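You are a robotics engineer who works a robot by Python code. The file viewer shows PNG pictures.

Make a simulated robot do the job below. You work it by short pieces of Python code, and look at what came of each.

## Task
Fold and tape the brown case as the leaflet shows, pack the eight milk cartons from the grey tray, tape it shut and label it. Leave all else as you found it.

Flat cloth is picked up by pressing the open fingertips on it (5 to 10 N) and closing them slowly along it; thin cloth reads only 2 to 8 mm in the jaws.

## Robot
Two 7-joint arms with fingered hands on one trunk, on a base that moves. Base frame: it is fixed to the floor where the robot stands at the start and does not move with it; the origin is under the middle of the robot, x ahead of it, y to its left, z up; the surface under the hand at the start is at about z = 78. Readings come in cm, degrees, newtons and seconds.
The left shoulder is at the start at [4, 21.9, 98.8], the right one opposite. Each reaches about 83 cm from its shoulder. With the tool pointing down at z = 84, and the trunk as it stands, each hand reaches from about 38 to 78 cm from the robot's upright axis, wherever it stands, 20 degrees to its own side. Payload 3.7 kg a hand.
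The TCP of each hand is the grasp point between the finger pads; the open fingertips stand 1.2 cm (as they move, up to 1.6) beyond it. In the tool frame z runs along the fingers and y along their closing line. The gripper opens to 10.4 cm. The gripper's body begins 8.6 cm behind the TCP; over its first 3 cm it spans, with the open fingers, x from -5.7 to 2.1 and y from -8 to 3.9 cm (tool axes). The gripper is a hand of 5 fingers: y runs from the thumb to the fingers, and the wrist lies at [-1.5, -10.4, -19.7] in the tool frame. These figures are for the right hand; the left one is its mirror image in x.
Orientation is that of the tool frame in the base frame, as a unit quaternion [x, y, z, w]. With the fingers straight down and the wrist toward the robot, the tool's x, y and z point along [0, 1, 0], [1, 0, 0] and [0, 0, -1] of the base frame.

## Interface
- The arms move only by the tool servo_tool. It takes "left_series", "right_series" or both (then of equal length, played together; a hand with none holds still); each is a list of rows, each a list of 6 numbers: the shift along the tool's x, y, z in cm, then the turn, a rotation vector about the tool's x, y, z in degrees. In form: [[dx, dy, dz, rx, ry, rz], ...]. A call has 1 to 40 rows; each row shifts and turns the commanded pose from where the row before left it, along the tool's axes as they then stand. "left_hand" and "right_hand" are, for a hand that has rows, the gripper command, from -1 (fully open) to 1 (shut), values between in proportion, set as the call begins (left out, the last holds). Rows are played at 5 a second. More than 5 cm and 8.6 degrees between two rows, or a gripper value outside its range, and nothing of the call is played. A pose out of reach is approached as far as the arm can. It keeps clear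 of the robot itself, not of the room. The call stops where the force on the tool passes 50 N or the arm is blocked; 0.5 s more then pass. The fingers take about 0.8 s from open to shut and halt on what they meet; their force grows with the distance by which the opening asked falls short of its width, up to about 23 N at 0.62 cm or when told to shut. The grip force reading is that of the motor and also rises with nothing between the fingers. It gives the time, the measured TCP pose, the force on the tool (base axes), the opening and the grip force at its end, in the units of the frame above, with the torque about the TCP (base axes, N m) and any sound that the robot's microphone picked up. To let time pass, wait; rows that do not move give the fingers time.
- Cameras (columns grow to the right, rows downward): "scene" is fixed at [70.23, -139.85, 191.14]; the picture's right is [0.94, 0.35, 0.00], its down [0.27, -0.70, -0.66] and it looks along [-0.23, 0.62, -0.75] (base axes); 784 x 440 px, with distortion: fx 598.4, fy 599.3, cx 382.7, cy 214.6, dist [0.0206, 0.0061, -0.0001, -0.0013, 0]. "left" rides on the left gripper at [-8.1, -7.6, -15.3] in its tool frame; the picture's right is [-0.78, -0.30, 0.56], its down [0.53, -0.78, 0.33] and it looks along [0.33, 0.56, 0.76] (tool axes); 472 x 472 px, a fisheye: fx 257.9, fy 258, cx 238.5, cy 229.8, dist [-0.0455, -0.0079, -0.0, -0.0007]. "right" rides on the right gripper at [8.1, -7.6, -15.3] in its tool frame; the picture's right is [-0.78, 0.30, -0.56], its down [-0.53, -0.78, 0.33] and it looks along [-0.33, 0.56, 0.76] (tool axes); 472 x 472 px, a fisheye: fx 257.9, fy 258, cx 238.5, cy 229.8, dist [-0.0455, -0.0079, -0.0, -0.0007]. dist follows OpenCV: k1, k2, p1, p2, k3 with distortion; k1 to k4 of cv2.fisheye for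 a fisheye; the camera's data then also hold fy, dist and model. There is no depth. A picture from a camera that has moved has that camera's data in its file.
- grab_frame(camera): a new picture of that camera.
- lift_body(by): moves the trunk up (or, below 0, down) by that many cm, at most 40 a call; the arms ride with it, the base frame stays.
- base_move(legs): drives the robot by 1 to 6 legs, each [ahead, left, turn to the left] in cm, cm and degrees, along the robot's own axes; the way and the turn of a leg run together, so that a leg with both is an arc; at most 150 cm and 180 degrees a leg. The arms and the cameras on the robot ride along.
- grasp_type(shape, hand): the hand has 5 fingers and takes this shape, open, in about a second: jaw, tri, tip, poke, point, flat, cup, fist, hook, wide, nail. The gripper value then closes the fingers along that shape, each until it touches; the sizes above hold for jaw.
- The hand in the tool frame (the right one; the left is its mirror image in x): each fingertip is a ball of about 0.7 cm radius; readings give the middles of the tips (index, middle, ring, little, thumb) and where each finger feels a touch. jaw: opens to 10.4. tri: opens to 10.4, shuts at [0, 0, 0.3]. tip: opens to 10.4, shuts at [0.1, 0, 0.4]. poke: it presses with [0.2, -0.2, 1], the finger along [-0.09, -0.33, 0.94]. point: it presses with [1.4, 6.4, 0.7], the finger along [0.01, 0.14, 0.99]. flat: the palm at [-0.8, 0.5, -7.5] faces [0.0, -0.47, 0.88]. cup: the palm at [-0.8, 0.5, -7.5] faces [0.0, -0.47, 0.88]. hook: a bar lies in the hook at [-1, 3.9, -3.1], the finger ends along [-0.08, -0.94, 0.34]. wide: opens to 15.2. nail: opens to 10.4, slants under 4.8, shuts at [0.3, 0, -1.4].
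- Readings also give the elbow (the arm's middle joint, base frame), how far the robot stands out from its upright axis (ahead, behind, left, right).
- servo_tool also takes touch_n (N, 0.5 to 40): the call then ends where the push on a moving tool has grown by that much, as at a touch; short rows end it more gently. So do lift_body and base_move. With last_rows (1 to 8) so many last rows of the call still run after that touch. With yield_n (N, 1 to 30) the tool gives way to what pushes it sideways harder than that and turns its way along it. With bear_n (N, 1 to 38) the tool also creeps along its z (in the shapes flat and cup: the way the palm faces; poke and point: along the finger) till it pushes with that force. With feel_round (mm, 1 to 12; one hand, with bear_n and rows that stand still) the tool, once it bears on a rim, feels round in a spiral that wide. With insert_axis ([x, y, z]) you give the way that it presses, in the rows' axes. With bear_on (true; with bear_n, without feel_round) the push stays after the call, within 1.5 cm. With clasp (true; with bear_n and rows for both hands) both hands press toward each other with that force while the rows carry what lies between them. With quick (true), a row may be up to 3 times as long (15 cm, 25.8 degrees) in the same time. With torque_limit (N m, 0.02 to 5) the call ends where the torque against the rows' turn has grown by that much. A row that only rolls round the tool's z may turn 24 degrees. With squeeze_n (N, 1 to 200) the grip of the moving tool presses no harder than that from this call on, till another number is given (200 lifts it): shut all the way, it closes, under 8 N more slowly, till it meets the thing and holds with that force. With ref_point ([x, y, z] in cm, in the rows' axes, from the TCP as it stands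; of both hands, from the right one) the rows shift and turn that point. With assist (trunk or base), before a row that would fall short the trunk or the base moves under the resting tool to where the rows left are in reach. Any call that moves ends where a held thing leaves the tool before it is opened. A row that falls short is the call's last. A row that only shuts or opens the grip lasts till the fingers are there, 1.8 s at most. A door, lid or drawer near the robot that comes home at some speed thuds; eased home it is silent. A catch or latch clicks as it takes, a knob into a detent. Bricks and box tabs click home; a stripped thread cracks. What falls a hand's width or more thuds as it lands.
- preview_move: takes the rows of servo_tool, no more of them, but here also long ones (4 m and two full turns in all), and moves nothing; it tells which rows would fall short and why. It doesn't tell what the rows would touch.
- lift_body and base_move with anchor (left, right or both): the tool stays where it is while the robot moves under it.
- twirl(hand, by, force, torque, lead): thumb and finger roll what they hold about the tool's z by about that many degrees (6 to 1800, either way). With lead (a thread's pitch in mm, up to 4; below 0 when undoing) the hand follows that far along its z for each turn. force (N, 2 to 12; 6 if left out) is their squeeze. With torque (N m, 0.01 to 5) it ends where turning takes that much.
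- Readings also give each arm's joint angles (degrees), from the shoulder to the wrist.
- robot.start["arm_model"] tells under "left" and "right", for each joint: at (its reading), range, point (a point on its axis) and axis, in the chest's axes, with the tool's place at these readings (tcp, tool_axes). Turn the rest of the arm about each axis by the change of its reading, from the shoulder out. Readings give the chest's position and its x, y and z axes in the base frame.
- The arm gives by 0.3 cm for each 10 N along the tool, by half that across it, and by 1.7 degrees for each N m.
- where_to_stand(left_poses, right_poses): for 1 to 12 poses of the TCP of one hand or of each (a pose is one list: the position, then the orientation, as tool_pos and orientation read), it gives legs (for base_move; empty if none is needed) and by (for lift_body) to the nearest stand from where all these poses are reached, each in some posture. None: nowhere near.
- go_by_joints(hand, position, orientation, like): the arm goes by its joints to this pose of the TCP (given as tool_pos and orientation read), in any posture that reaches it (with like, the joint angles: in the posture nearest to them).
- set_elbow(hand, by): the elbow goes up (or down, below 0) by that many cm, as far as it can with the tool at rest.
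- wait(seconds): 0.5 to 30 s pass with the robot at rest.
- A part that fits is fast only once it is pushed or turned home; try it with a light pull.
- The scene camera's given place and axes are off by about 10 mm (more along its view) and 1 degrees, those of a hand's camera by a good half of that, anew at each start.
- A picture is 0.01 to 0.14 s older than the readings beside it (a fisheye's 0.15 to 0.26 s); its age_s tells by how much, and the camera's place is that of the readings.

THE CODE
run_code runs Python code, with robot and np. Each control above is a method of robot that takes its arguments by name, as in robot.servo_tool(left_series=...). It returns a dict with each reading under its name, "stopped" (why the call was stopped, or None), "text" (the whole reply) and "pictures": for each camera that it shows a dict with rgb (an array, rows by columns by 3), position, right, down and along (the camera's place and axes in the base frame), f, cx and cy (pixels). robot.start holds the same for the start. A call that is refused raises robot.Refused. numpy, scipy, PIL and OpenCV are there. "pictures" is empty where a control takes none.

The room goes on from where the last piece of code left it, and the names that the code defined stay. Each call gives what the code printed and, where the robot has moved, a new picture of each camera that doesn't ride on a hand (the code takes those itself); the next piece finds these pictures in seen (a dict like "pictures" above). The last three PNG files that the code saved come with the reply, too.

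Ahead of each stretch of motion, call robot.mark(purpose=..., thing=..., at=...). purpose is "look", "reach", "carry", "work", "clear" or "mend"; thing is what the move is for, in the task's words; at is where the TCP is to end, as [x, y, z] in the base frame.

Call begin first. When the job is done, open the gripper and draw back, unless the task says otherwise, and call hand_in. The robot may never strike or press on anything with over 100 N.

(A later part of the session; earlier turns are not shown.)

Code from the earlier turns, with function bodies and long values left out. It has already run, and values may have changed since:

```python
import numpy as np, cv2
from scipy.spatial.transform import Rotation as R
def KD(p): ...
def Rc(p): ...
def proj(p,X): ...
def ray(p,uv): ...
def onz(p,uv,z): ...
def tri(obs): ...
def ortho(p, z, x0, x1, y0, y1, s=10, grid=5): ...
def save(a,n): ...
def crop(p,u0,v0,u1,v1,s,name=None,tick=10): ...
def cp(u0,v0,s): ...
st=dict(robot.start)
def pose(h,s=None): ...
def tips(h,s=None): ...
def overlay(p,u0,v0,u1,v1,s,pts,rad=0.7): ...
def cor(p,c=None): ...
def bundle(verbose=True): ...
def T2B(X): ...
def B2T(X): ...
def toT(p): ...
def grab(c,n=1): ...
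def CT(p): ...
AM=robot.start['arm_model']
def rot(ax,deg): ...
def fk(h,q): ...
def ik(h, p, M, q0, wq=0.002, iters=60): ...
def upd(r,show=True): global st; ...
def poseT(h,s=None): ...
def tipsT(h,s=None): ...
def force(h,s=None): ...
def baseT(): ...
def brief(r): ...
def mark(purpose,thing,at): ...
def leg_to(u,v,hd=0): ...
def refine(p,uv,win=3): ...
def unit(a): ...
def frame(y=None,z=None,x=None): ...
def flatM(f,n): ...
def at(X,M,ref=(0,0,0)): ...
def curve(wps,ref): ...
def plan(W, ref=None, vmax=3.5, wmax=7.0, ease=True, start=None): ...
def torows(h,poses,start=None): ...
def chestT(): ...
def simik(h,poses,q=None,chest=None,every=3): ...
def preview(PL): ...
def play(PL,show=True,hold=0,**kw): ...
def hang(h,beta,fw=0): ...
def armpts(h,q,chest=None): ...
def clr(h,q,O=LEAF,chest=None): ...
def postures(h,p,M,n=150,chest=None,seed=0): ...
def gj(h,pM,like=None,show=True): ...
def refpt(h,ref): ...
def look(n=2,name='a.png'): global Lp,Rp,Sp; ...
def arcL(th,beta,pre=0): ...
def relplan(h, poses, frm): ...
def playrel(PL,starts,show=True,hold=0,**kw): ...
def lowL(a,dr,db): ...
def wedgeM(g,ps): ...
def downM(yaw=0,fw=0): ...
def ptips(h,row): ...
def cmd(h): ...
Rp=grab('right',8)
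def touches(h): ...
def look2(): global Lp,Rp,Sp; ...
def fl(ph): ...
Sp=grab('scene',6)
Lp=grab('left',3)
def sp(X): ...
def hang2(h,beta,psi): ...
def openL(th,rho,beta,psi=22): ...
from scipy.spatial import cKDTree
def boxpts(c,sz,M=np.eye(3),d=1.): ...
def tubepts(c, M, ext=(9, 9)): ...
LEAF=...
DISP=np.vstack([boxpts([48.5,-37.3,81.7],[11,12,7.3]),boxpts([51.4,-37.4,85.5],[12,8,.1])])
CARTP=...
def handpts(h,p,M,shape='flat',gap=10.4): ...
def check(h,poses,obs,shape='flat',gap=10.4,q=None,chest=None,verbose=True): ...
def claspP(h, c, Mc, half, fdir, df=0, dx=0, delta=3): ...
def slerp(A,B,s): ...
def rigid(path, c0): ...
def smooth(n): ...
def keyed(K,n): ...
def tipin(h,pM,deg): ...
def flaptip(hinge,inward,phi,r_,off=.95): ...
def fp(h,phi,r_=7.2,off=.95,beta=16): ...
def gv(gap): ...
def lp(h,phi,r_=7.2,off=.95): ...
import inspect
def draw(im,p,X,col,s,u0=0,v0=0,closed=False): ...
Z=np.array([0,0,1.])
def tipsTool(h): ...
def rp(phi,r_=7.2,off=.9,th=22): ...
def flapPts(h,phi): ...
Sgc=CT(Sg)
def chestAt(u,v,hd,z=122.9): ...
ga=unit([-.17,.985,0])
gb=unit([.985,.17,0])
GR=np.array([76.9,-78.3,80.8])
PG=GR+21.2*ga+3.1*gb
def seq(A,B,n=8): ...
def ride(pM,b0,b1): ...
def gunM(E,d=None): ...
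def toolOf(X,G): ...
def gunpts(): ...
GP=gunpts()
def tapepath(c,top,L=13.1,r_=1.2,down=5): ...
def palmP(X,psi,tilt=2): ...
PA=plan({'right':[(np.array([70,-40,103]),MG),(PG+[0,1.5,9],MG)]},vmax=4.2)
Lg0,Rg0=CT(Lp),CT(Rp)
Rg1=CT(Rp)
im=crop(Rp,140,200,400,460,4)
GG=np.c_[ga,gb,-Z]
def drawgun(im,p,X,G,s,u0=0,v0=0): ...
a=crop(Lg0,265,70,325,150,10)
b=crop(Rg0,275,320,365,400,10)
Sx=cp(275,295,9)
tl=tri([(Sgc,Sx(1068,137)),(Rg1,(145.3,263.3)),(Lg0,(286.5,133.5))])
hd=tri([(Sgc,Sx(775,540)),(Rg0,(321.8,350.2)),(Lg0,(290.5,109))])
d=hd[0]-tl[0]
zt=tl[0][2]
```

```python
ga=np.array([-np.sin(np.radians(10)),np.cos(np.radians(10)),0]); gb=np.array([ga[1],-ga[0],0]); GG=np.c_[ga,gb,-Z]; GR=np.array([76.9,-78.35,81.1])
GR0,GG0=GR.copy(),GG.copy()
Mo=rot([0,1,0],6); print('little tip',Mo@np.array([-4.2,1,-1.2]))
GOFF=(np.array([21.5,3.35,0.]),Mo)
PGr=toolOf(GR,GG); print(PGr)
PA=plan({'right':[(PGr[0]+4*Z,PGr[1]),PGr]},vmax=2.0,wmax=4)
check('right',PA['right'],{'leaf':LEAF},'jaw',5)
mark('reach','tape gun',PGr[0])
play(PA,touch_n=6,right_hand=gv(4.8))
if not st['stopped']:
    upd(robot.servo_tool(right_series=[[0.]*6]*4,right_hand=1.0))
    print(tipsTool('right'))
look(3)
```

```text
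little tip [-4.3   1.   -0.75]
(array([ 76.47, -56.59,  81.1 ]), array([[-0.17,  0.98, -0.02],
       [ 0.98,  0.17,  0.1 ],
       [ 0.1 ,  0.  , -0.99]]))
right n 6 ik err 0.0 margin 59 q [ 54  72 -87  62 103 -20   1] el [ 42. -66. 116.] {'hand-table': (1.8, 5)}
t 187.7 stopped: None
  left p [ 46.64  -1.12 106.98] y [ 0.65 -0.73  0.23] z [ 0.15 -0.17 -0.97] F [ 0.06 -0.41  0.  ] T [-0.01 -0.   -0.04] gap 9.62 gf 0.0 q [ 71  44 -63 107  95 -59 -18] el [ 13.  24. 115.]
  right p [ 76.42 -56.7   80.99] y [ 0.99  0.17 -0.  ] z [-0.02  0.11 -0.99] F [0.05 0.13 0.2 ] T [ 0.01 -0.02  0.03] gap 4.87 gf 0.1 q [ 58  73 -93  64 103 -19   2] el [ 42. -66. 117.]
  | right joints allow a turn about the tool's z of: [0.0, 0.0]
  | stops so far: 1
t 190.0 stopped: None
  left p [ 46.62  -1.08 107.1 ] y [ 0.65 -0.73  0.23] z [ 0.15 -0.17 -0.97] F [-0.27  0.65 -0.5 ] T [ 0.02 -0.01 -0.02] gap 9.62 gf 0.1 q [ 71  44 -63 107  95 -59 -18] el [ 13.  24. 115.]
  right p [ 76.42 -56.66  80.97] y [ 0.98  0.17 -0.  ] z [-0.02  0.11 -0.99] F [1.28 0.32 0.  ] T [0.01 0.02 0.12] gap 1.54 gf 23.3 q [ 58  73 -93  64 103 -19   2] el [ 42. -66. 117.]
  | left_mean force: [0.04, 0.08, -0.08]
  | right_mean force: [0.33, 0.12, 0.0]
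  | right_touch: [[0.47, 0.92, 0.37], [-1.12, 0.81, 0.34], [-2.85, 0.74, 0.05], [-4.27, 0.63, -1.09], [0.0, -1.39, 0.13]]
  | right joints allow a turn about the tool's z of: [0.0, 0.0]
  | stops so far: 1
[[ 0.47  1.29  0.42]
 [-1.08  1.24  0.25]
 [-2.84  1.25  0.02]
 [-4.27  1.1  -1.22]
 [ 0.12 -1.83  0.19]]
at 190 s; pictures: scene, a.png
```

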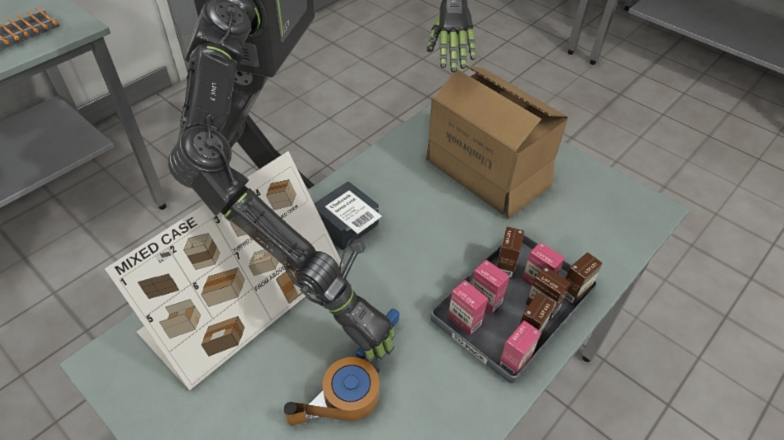

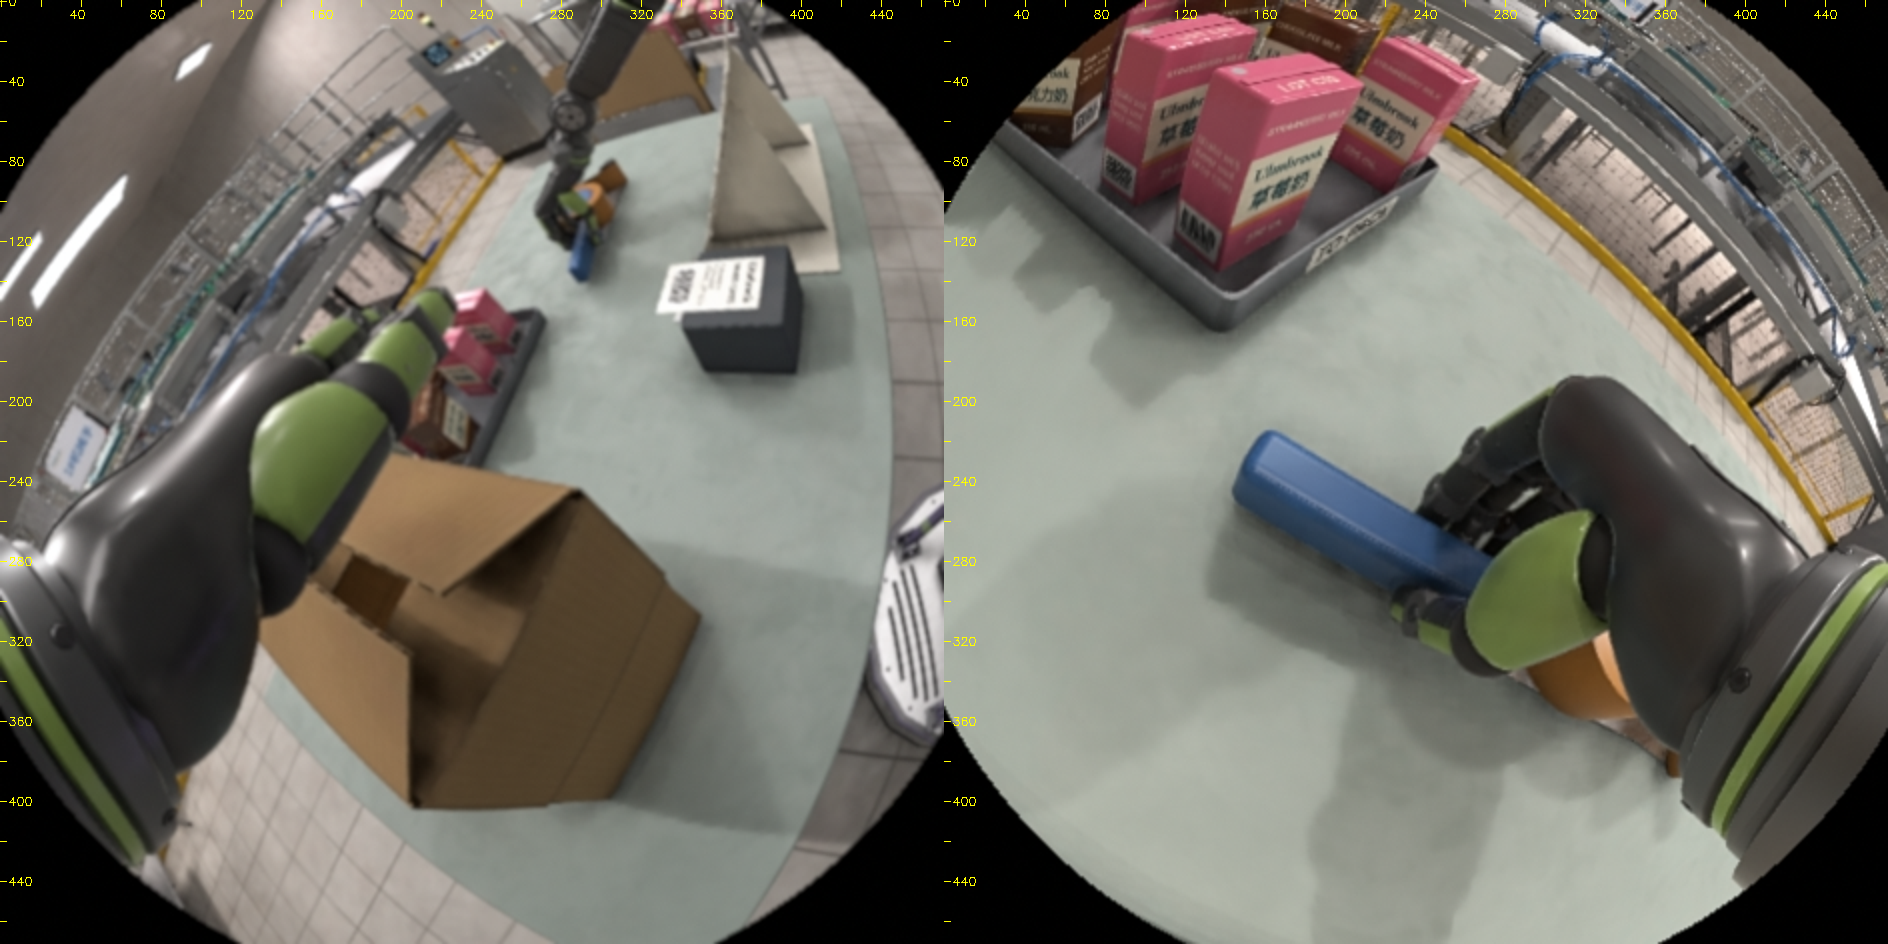

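```python
Rh0=Rp; Sh0=Sp
p0,M0=cmd('right')
mark('carry','tape gun',p0+5*Z)
play({'right':[(p0+d*Z,M0) for d in(.4,1.2,2.4,3.6,4.6,5)]},hold=3)
print(tipsTool('right'))
look(3); crop(Sp,260,270,420,440,6,'c.png')
```

```text
t 192.0 stopped: None
  left p [ 46.61  -1.11 107.11] y [ 0.65 -0.73  0.23] z [ 0.15 -0.17 -0.97] F [-0.79 -0.44  0.2 ] T [0.   0.   0.03] gap 9.62 gf 0.0 q [ 71  44 -63 107  95 -59 -18] el [ 13.  24. 115.]
  right p [ 76.46 -56.54  86.05] y [ 0.99  0.17 -0.01] z [-0.02  0.1  -0.99] F [ 0.15 -0.37 -3.1 ] T [ 0.18  0.13 -0.02] gap 1.38 gf 23.4 q [ 64  78 -92  70  95 -26  10] el [ 41. -68. 119.]
  | left_mean force: [0.01, 0.09, -0.06]
  | right_mean force: [-0.1, 0.13, -2.8]
  | right_touch: [[0.62, 0.99, 0.45], [-1.1, 0.81, 0.3], [-2.74, 0.68, -0.01], [-4.21, 0.58, -0.85], [0.16, -1.31, 0.36]]
  | right joints allow a turn about the tool's z of: [0.0, 0.0]
  | stops so far: 1
[[ 0.55  1.4   0.41]
 [-1.03  1.21  0.37]
 [-2.84  1.25  0.02]
 [-4.36  1.   -1.17]
 [ 0.12 -1.83  0.19]]
at 192 s; pictures: scene, a.png, c.png
```

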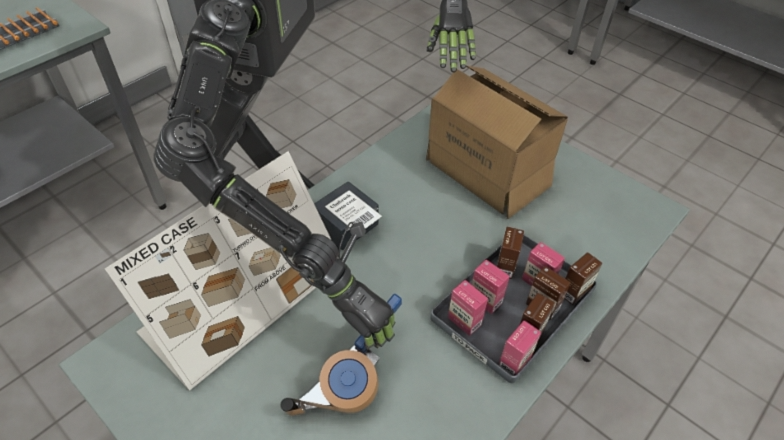

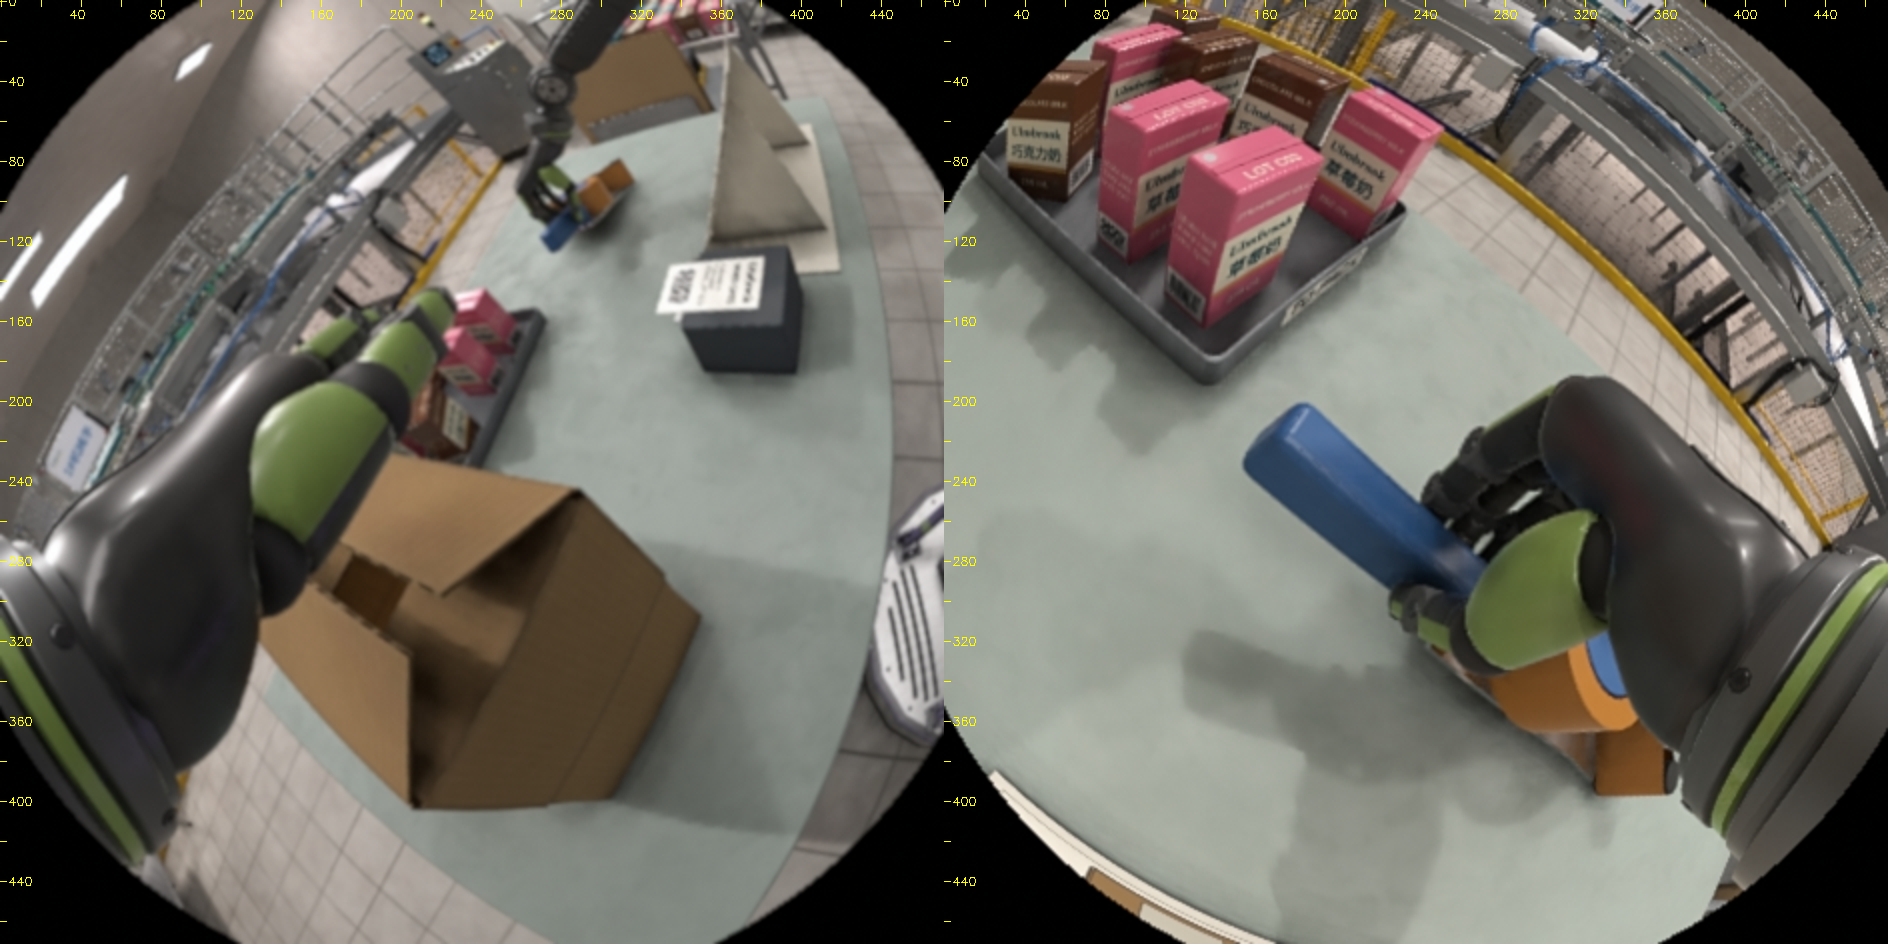

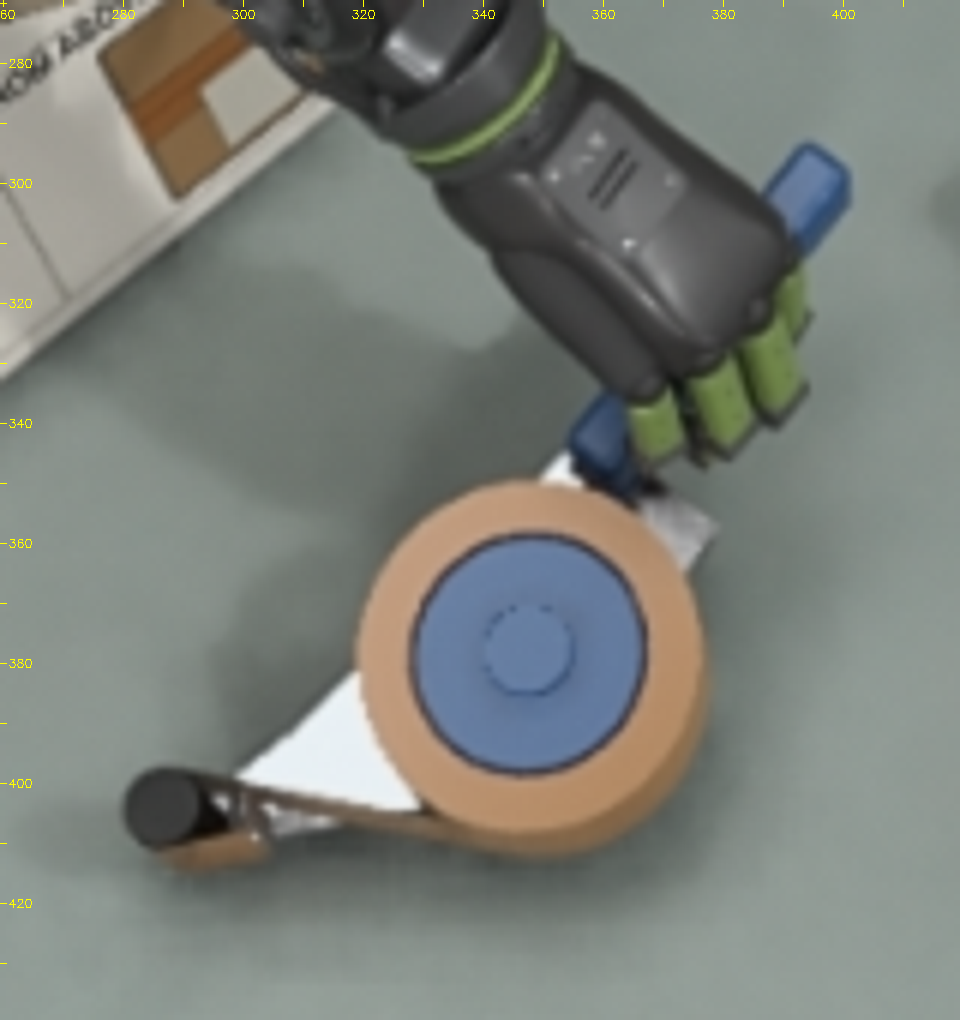

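```python
from scipy.optimize import least_squares
GM={'roller':(0,0,-2.7),'hub':(10.48,5.85,-2.7),'tail':(28.95,3.3,-1.25),'hhead':(16.6,3.39,-1.55),'pc1':(17.8,7.2,2.7),'pc2':(17.75,2.1,2.8),'blade':(1.,2.38,-2.5),'rollerB':(0,0,2.5),'tailc':(29.1,3.3,.1)}
def fitgun(obs,X0,G0,prior=None):
    def res(x):
        G=G0@R.from_rotvec(x[3:]).as_matrix(); r=[]
        for p,k,uv in obs: r+=list(proj(p,X0+x[:3]+G@np.array(GM[k] if isinstance(k,str) else k,float))[0]-np.array(uv))
        if prior is not None:
            g,P,w=prior; r+=list(w*(X0+x[:3]+G@np.array(g)-P))
        return np.array(r)
    s=least_squares(res,np.zeros(6)); return X0+s.x[:3],G0@R.from_rotvec(s.x[3:]).as_matrix(),s.fun.round(1)
Sc,Rc_,Lc=CT(Sp),CT(Rp),CT(Lp); c6=cp(260,270,6)
a=crop(Rp,130,180,400,420,4); save(np.hstack([a,crop(Lp,250,60,330,140,12)]),'a.png')
obs=[(Sc,'roller',c6(162,808)),(Sc,'hub',c6(528,650)),(Sc,'tail',c6(822,160)),(Sc,'pc1',c6(716,525)),(Rc_,'roller',(363.5,382)),(Rc_,'tail',(178,208))]
X,G,f=fitgun(obs,GR0,GG0); print(X,G,f)
p,M=poseT('right'); print('tool in gun',G.T@(p-X),np.degrees(R.from_matrix(G.T@M).as_rotvec()))
im=crop(Rp,130,180,400,420,4); drawgun(im,Rc_,X,G,4,130,180); im2=crop(Sp,260,280,420,440,6); drawgun(im2,Sc,X,G,6,260,280); save(np.hstack([im,im2]),'b.png')
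```

```text
[ 74.87 -77.64  81.11] [[-0.08  0.98 -0.16]
 [ 0.96  0.12  0.24]
 [ 0.26 -0.13 -0.96]] [ 1.7  1.4  1.1  0.4  0.4 -0.5  0.6 -0.3  0.8  2.5  0.   0.2]
tool in gun [21.47  3.34  0.14] [-6.65 -9.1  -4.51]
at 192 s; pictures: none, as the robot has not moved
```

```python
import os
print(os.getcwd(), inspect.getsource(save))
save(np.hstack([im,im2]),'g1.png'); save(np.hstack([a,crop(Lp,250,60,330,140,12)]),'g2.png')
```

```text
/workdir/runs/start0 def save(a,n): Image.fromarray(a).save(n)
at 192 s; pictures: none, as the robot has not moved
```

```python
import time
for n in sorted(os.listdir('.')):
    if n.endswith('.png') and len(n)<8: print(n,os.path.getsize(n),round(time.time()-os.path.getmtime(n)))
print(im.shape,im2.shape)
```

```text
a.png 701049 19
b.png 860042 18
c.png 368929 123
g1.png 860042 10
g2.png 701049 9
l.png 692056 3726
o.png 823895 3678
r.png 840852 3725
(960, 1080, 3) (960, 960, 3)
at 192 s; pictures: none, as the robot has not moved
```

View /workdir/runs/start0/g1.png

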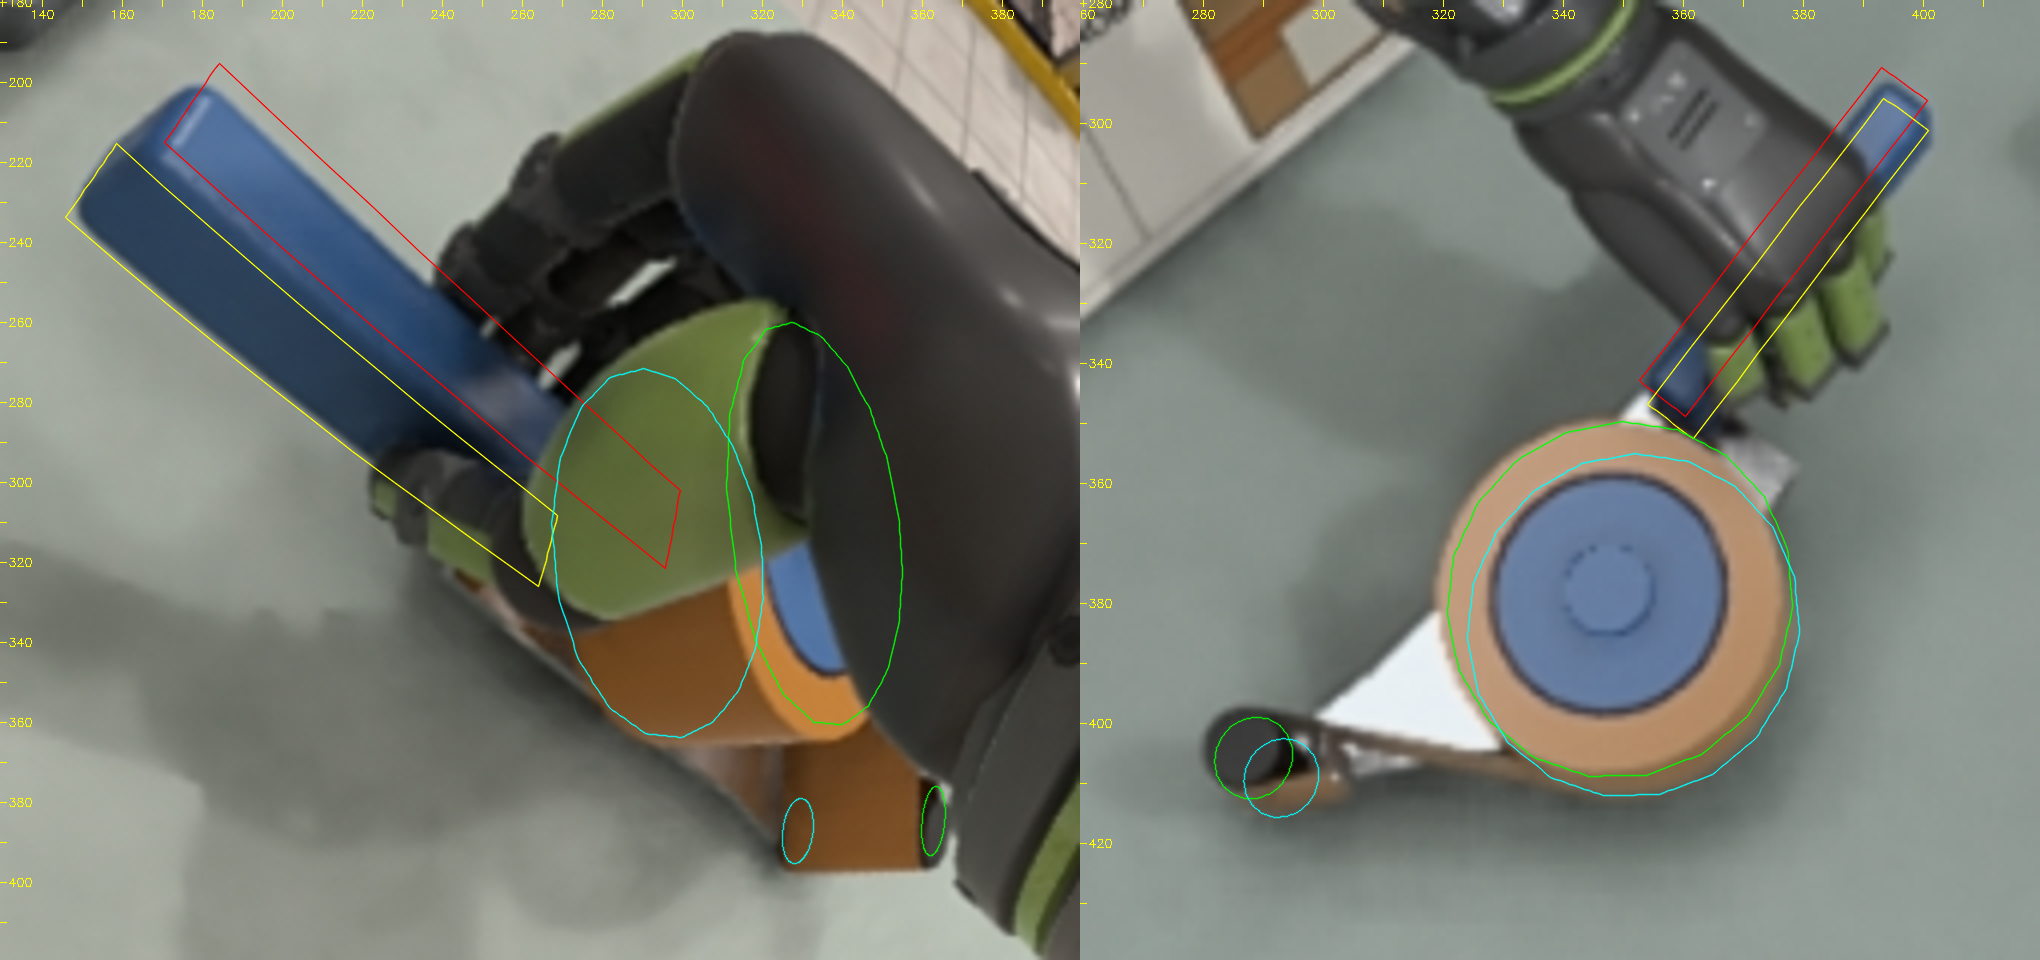

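```python
Xc,Gc=X.copy(),G.copy()
GOFF=(np.array([21.5,3.35,0.1]),R.from_rotvec(np.radians([-2,4,-4.5])).as_matrix())
TRAYP=boxpts((91.6,-27.5,79.5),(21.8,33,3))
def tiltpose(uv,yaw,th,lift=0):
    G=rot([0,0,1],yaw)@rot([1,0,0],th)@downM(0); t=np.radians(th)
    hz=78+max(3.1*np.cos(t),1.2*np.sin(t)+2.5*np.cos(t))+lift
    o=G@GOFF[0]; return toolOf(np.array([uv[0]-o[0],uv[1]-o[1],hz]),G)
def gunOf(pM): G=pM[1]@GOFF[1].T; return pM[0]-G@GOFF[0],G
def gunclear(poses,obs):
    T={k:cKDTree(v) for k,v in obs.items()}; out={}
    for i,pM in enumerate(poses):
        X,G=gunOf(pM); Y=X+GP@G.T
        for k,t in T.items():
            d=t.query(Y)[0].min()
            if d<out.get(k,(99,))[0]: out[k]=(round(float(d),1),i)
    return out
for end,yaw in(((70,-42),5),((68,-35),5),((68,-35),20),((68,-28),10),((70,-35),-15)):
    e=np.array(end,float); s0=np.array([76.4,-56.5])
    K=[tiltpose(s0+(e-s0)*np.array([su,sv]),5+(yaw-5)*sv,th) for su,sv,th in((.1,.03,16),(.4,.2,28),(.72,.47,42),(.93,.75,56),(1,1,68))]
    PA=plan({'right':K},vmax=2.5,wmax=5)
    print(end,yaw,gunclear(PA['right'],{'tray':TRAYP,'cart':CARTP,'disp':DISP})); check('right',PA['right'],{'leaf':LEAF,'cart':CARTP},'jaw',2)
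```

```text
(70, -42) 5 {'tray': (5.9, 14), 'cart': (5.5, 14), 'disp': (10.8, 14)}
right n 15 ik err 0.0 margin 0 q [-12  70  -1  85 164 -33 -25] el [ 34. -71. 112.] {'arm-leaf': (1.1, 14)}
(68, -35) 5 {'tray': (6.4, 12), 'cart': (6.3, 12), 'disp': (8.3, 15)}
right n 16 ik err 0.0 margin 0 q [ -6  70 -11  96 164 -19 -25] el [ 35. -70. 112.] {'arm-leaf': (0.7, 15)}
(68, -35) 20 {'tray': (5.4, 11), 'cart': (5.3, 11), 'disp': (9.2, 15)}
right n 16 ik err 0.0 margin 0 q [ 17  70 -31  81 164 -42 -26] el [ 39. -68. 112.] {'arm-leaf': (2.1, 15)}
(68, -28) 10 {'tray': (5.1, 11), 'cart': (4.9, 11), 'disp': (8.7, 16)}
right n 18 ik err 0.0 margin 0 q [ 19  68 -37  95 164 -16 -25] el [ 39. -67. 111.] {'arm-leaf': (1.2, 17)}
(70, -35) -15 {'tray': (6.4, 12), 'cart': (5.9, 13), 'disp': (7.3, 15)}
right n 16 ik err 0.0 margin 0 q [-12  66  -6 108 162  10 -24] el [ 33. -70. 109.] {'arm-leaf': (-1.3, 15)}
at 192 s; pictures: scene
```

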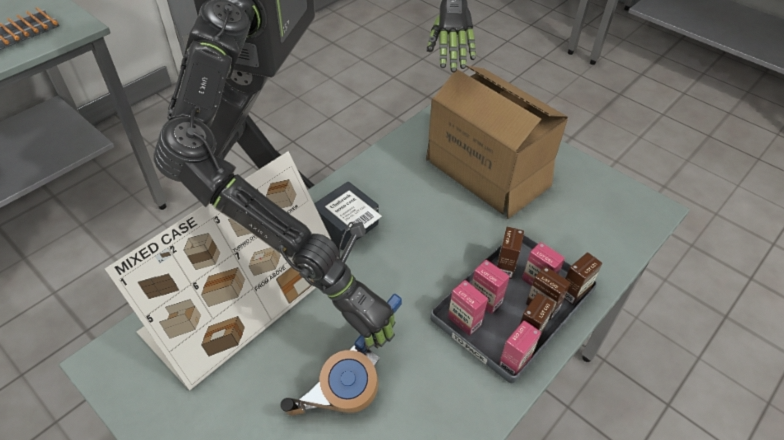

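```python
print(AM['right']['range'])
def swivels(h,pM,chest=None,n=120):
    out=postures(h,*pM,n=n,chest=chest); out.sort(key=lambda o:(o[0][5]>0,-o[1][2]))
    for q,el,mg in out:
        if mg>3: print(q.round().astype(int),el.round(),round(mg))
for uv,yaw,th in(((70,-42),5,68),((72,-45),-15,68),((70,-42),30,68)):
    print(uv,yaw,th); swivels('right',tiltpose(uv,yaw,th))
```

```text
[[-66.0, 170.0], [-23.0, 147.0], [-147.0, 147.0], [2.0, 144.0], [-164.0, 164.0], [-115.0, 115.0], [-172.0, 172.0]]
(70, -42) 5 68
[ -59  104   10   85 -120  -47  -75] [ 42. -68. 125.] 7
[  90   17  128   85  -40 -112  -64] [ 53. -40. 122.] 3
[  64   86 -100   85 -145  -37  -61] [ 38. -70. 121.] 19
[  35   85  -68   85 -150  -36  -58] [ 38. -71. 120.] 14
[  14   84  -44   85 -156  -34  -54] [ 37. -71. 119.] 8
[-11  63   6  85 146 -36 -13] [ 33. -70. 109.] 18
[ -1  41  26  85 106 -57   7] [ 32. -62. 100.] 58
[  34   10   67   85   54 -103   -1] [ 40. -42.  98.] 12
[ 12  25  42  85  83 -78   9] [ 34. -53.  96.] 37
[ 94  20 132  85 134 109 112] [ 53. -42. 123.] 6
[  81   85 -118   85   39   38  117] [ 39. -70. 121.] 29
[ 63  86 -98  85  35  37 119] [ 38. -70. 121.] 49
[ 40  86 -73  85  31  36 121] [ 38. -71. 120.] 51
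[ 23  85 -55  85  27  35 124] [ 37. -71. 119.] 48
[ -3  81 -22  85  13  33 134] [ 36. -71. 117.] 38
[-12  68   1  85 -22  34 159] [ 34. -70. 111.] 13
(72, -45) -15 68
[ -34   96   -9   96  -93  -33 -103] [ 38. -71. 124.] 32
[  -5   91  -34   96  -98  -28 -102] [ 37. -71. 122.] 48
[  10   91  -49   96  -98  -28 -102] [ 36. -72. 122.] 48
[  39   91  -77   96  -99  -27 -101] [ 36. -72. 122.] 48
[  83   91 -121   96  -99  -27 -101] [ 36. -72. 122.] 26
[  90   13  128   96  -23 -106  -59] [ 52. -38. 122.] 9
[ -36   79    9   96 -118  -16  -91] [ 33. -72. 117.] 30
[ -31   72   11   96 -148  -10  -67] [ 32. -72. 114.] 16
[-26  63  15  96 143 -11  -6] [ 30. -71. 109.] 21
[  62    0  101   96   15 -108  -25] [ 47. -33. 108.] 7
[-16  47  24  96  99 -26  24] [ 28. -67. 102.] 48
[  46    0   84   96   34 -100   -8] [ 42. -35. 101.] 15
[ 20   8  59  96  59 -79  11] [ 34. -44.  94.] 31
[  6  19  45  96  71 -62  20] [ 30. -52.  94.] 42
[-56 126 -20  96 111  66  84] [ 47. -60. 131.] 10
[ 95  17 132  96 150 103 115] [ 52. -40. 124.] 12
[-22  92 -18  96  84  29  78] [ 37. -71. 123.] 44
[ 13  91 -51  96  82  28  78] [ 36. -72. 122.] 48
[ 28  91 -66  96  82  27  79] [ 36. -72. 122.] 48
[ 44  91 -82  96  81  27  79] [ 36. -72. 122.] 48
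[  89   91 -127   96   81   26   79] [ 36. -72. 122.] 20
[-35  78   9  96  58  15  91] [ 33. -73. 117.] 31
[-32  73  11  96  39  11 107] [ 32. -72. 114.] 34
[-29  68  12  96   6   9 136] [ 31. -72. 112.] 36
[-28  66  14  96 -14   9 154] [ 30. -72. 111.] 18
[ -11   39   29   96  -90   36 -155] [ 28. -64.  99.] 17
[   0   25   39   96 -102   53 -157] [ 29. -56.  95.] 15
(70, -42) 30 68
[  76   69 -116   52 -160  -72  -46] [ 45. -64. 119.] 4
[ 28  61 -24  52 146 -75 -22] [ 41. -64. 110.] 18
[ 25  55  -9  52 133 -79 -17] [ 41. -63. 107.] 31
[ 25  48   7  52 117 -86 -13] [ 41. -60. 105.] 29
[ 29  38  26  52  96 -96 -10] [ 42. -56. 102.] 19
[  34   31   41   52   78 -105  -10] [ 43. -52. 102.] 10
[  85   67 -133   52   30   74  130] [ 46. -63. 120.] 14
[  73   69 -110   52   17   72  135] [ 45. -64. 118.] 37
[ 64  70 -94  52   8  71 139] [ 44. -65. 117.] 33
[ 54  70 -77  52   0  71 143] [ 43. -65. 116.] 29
[ 36  66 -45  52 -18  72 151] [ 42. -65. 112.] 21
[ 30  63 -29  52 -29  74 156] [ 42. -64. 110.] 16
[ 25  56 -10  52 -46  79 162] [ 41. -63. 107.] 10
at 192 s; pictures: none, as the robot has not moved
```

```python
def fkT(h,q,chest=None):
    c,C=chest or chestT(); p,M,pts,_=fk(h,q); return C@p+c,C@M
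qa=np.array(st['right_joint angles']); c_,C_=chestT()
E1=tiltpose((72,-45),-12,68)
qb,e,_=ik('right',C_.T@(E1[0]-c_),C_.T@E1[1],np.array([62,91,-100,96,81,27,79.])); print(qb.round(),e)
def headlow(pM):
    X,G=gunOf(pM)
    P=np.array([[1.2*np.cos(t),1.2*np.sin(t),c] for t in np.linspace(0,2*np.pi,24) for c in(-2.5,2.5)]+[[.3,-.3,3.1],[-.2,1.,3.1],[1,3.2,3.1],[10,11,2.5]])
    return (X+P@G.T)[:,2].min()
K=[]
p0,M0=cmd('right'); dM=fkT('right',qa)[1].T@M0
for s in np.linspace(0,1,13)[1:]:
    p,M=fkT('right',qa+(qb-qa)*s); M=M@slerp(dM,np.eye(3),s)
    X,G=gunOf((p,M)); th=np.degrees(np.arcsin(G[2,0]))
    p[2]+=78-headlow((p,M)); p[2]=max(p[2],p0[2]+.15*12*s)
    K.append((p,M)); print(p.round(1),'tilt %.0f roll %.0f yaw %.0f'%(th,np.degrees(np.arcsin(G[2,1])),np.degrees(np.arctan2(G[1,1],G[0,1]))),'head',gunOf((p,M))[0].round(1),round(headlow((p,M)),1))
print(gunclear(K,{'tray':TRAYP,'cart':CARTP,'disp':DISP,'leaf':LEAF})); q=check('right',K,{'leaf':LEAF,'cart':CARTP},'jaw',2); simik('right',K,every=2)
```

```text
[  62.   90. -100.   93.   71.   27.   89.] 0.004037776300924372
[ 76.8 -55.9  86.2] tilt 5 roll 0 yaw 2 head [ 74.4 -77.4  84.3] 81.2
[ 77.2 -55.2  86.4] tilt 9 roll 3 yaw -1 head [ 73.8 -76.4  82.8] 79.8
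[ 77.4 -54.3  86.5] tilt 14 roll 5 yaw -3 head [ 73.3 -75.   81.2] 78.2
[ 77.5 -53.4  88.1] tilt 19 roll 6 yaw -6 head [ 72.9 -73.4  80.9] 78.0
[ 77.5 -52.4  89.9] tilt 24 roll 7 yaw -8 head [ 72.5 -71.5  80.8] 78.0
[ 77.3 -51.4  91.9] tilt 30 roll 8 yaw -10 head [ 72.1 -69.4  80.8] 78.0
[ 76.8 -50.3  93.7] tilt 36 roll 8 yaw -12 head [ 71.7 -66.9  80.7] 78.0
[ 76.2 -49.2  95.4] tilt 42 roll 7 yaw -13 head [ 71.1 -64.3  80.6] 78.0
[ 75.4 -48.1  96.9] tilt 48 roll 6 yaw -14 head [ 70.4 -61.5  80.5] 78.0
[ 74.5 -47.   98.2] tilt 55 roll 4 yaw -14 head [ 69.6 -58.5  80.4] 78.0
[ 73.3 -46.   99.2] tilt 62 roll 2 yaw -13 head [ 68.4 -55.4  80.2] 78.0
[ 72.  -45.   99.9] tilt 68 roll 0 yaw -12 head [ 67.  -52.3  80. ] 78.0
{'tray': (6.6, 1), 'cart': (6.5, 1), 'disp': (12.9, 11), 'leaf': (9.3, 11)}
right n 12 ik err 0.0 margin 51 q [ 55  90 -93  93  71  28  89] el [ 36. -71. 122.] {'arm-leaf': (5.6, 11)}
right 0 [ 63  79 -93  72  93 -20  16] err 0.0 el [ 41. -68. 119.] wr [ 66. -62. 105.]
right 2 [ 61  79 -94  74  90  -9  28] err 0.0 el [ 41. -68. 119.] wr [ 65. -62. 103.]
right 4 [ 60  83 -92  80  83  -3  44] err 0.0 el [ 39. -69. 120.] wr [ 63. -62. 104.]
right 6 [ 58  86 -89  85  82   4  54] err 0.0 el [ 38. -70. 121.] wr [ 61. -62. 105.]
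right 8 [ 58  89 -91  89  75  12  70] err 0.0 el [ 37. -71. 121.] wr [ 60. -62. 106.]
right 10 [ 57  90 -92  92  72  22  83] err 0.0 el [ 37. -71. 122.] wr [ 58. -62. 105.]
right 11 [ 55  90 -93  93  71  28  89] err 0.0 el [ 36. -71. 122.] wr [ 57. -61. 104.]
at 192 s; pictures: none, as the robot has not moved
```

```python
KT=K
PA=plan({'right':KT[:8]},vmax=2.,wmax=4.5); preview(PA)
mark('carry','tape gun',KT[-1][0])
play(PA,touch_n=10,hold=2)
print(tipsTool('right'))
look(3); crop(Sp,260,230,440,420,5,'c.png')
```

```text
every row is in reach
right fingertips at the last pose, as now bent (base frame): [[52.8, -75.0, 95.8], [52.3, -76.0, 94.6], [51.6, -77.3, 93.7], [50.3, -78.7, 93.4], [50.0, -73.6, 95.0]]
t 197.9 stopped: None
  left p [ 46.6   -1.1  107.11] y [ 0.65 -0.73  0.23] z [ 0.15 -0.17 -0.97] F [ 0.45 -0.03  0.3 ] T [ 0.   -0.01 -0.02] gap 9.62 gf 0.0 q [ 71  44 -63 107  95 -59 -18] el [ 13.  24. 115.]
  right p [ 76.2  -48.99  95.36] y [ 0.96 -0.19  0.2 ] z [ 0.28  0.68 -0.68] F [ 0.46  0.19 -2.7 ] T [0.02 0.08 0.04] gap 1.34 gf 23.2 q [ 57  88 -89  88  76   7  64] el [ 37. -71. 121.]
  | left_mean force: [-0.02, -0.02, 0.14]
  | right_mean force: [-0.08, 0.08, -2.26]
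  | right_touch: [[0.75, 0.85, 0.38], [-0.89, 0.64, 0.37], [-2.59, 0.57, -0.07], [-4.17, 0.56, -1.33], [-0.01, -1.34, 0.28]]
  | right joints allow a turn about the tool's z of: [0.0, -80.0]
  | stops so far: 1
[[ 0.69  1.3   0.35]
 [-1.03  1.28  0.39]
 [-2.72  1.09 -0.02]
 [-4.26  0.98 -1.15]
 [ 0.05 -1.85  0.3 ]]
at 198 s; pictures: scene, a.png, c.png
```

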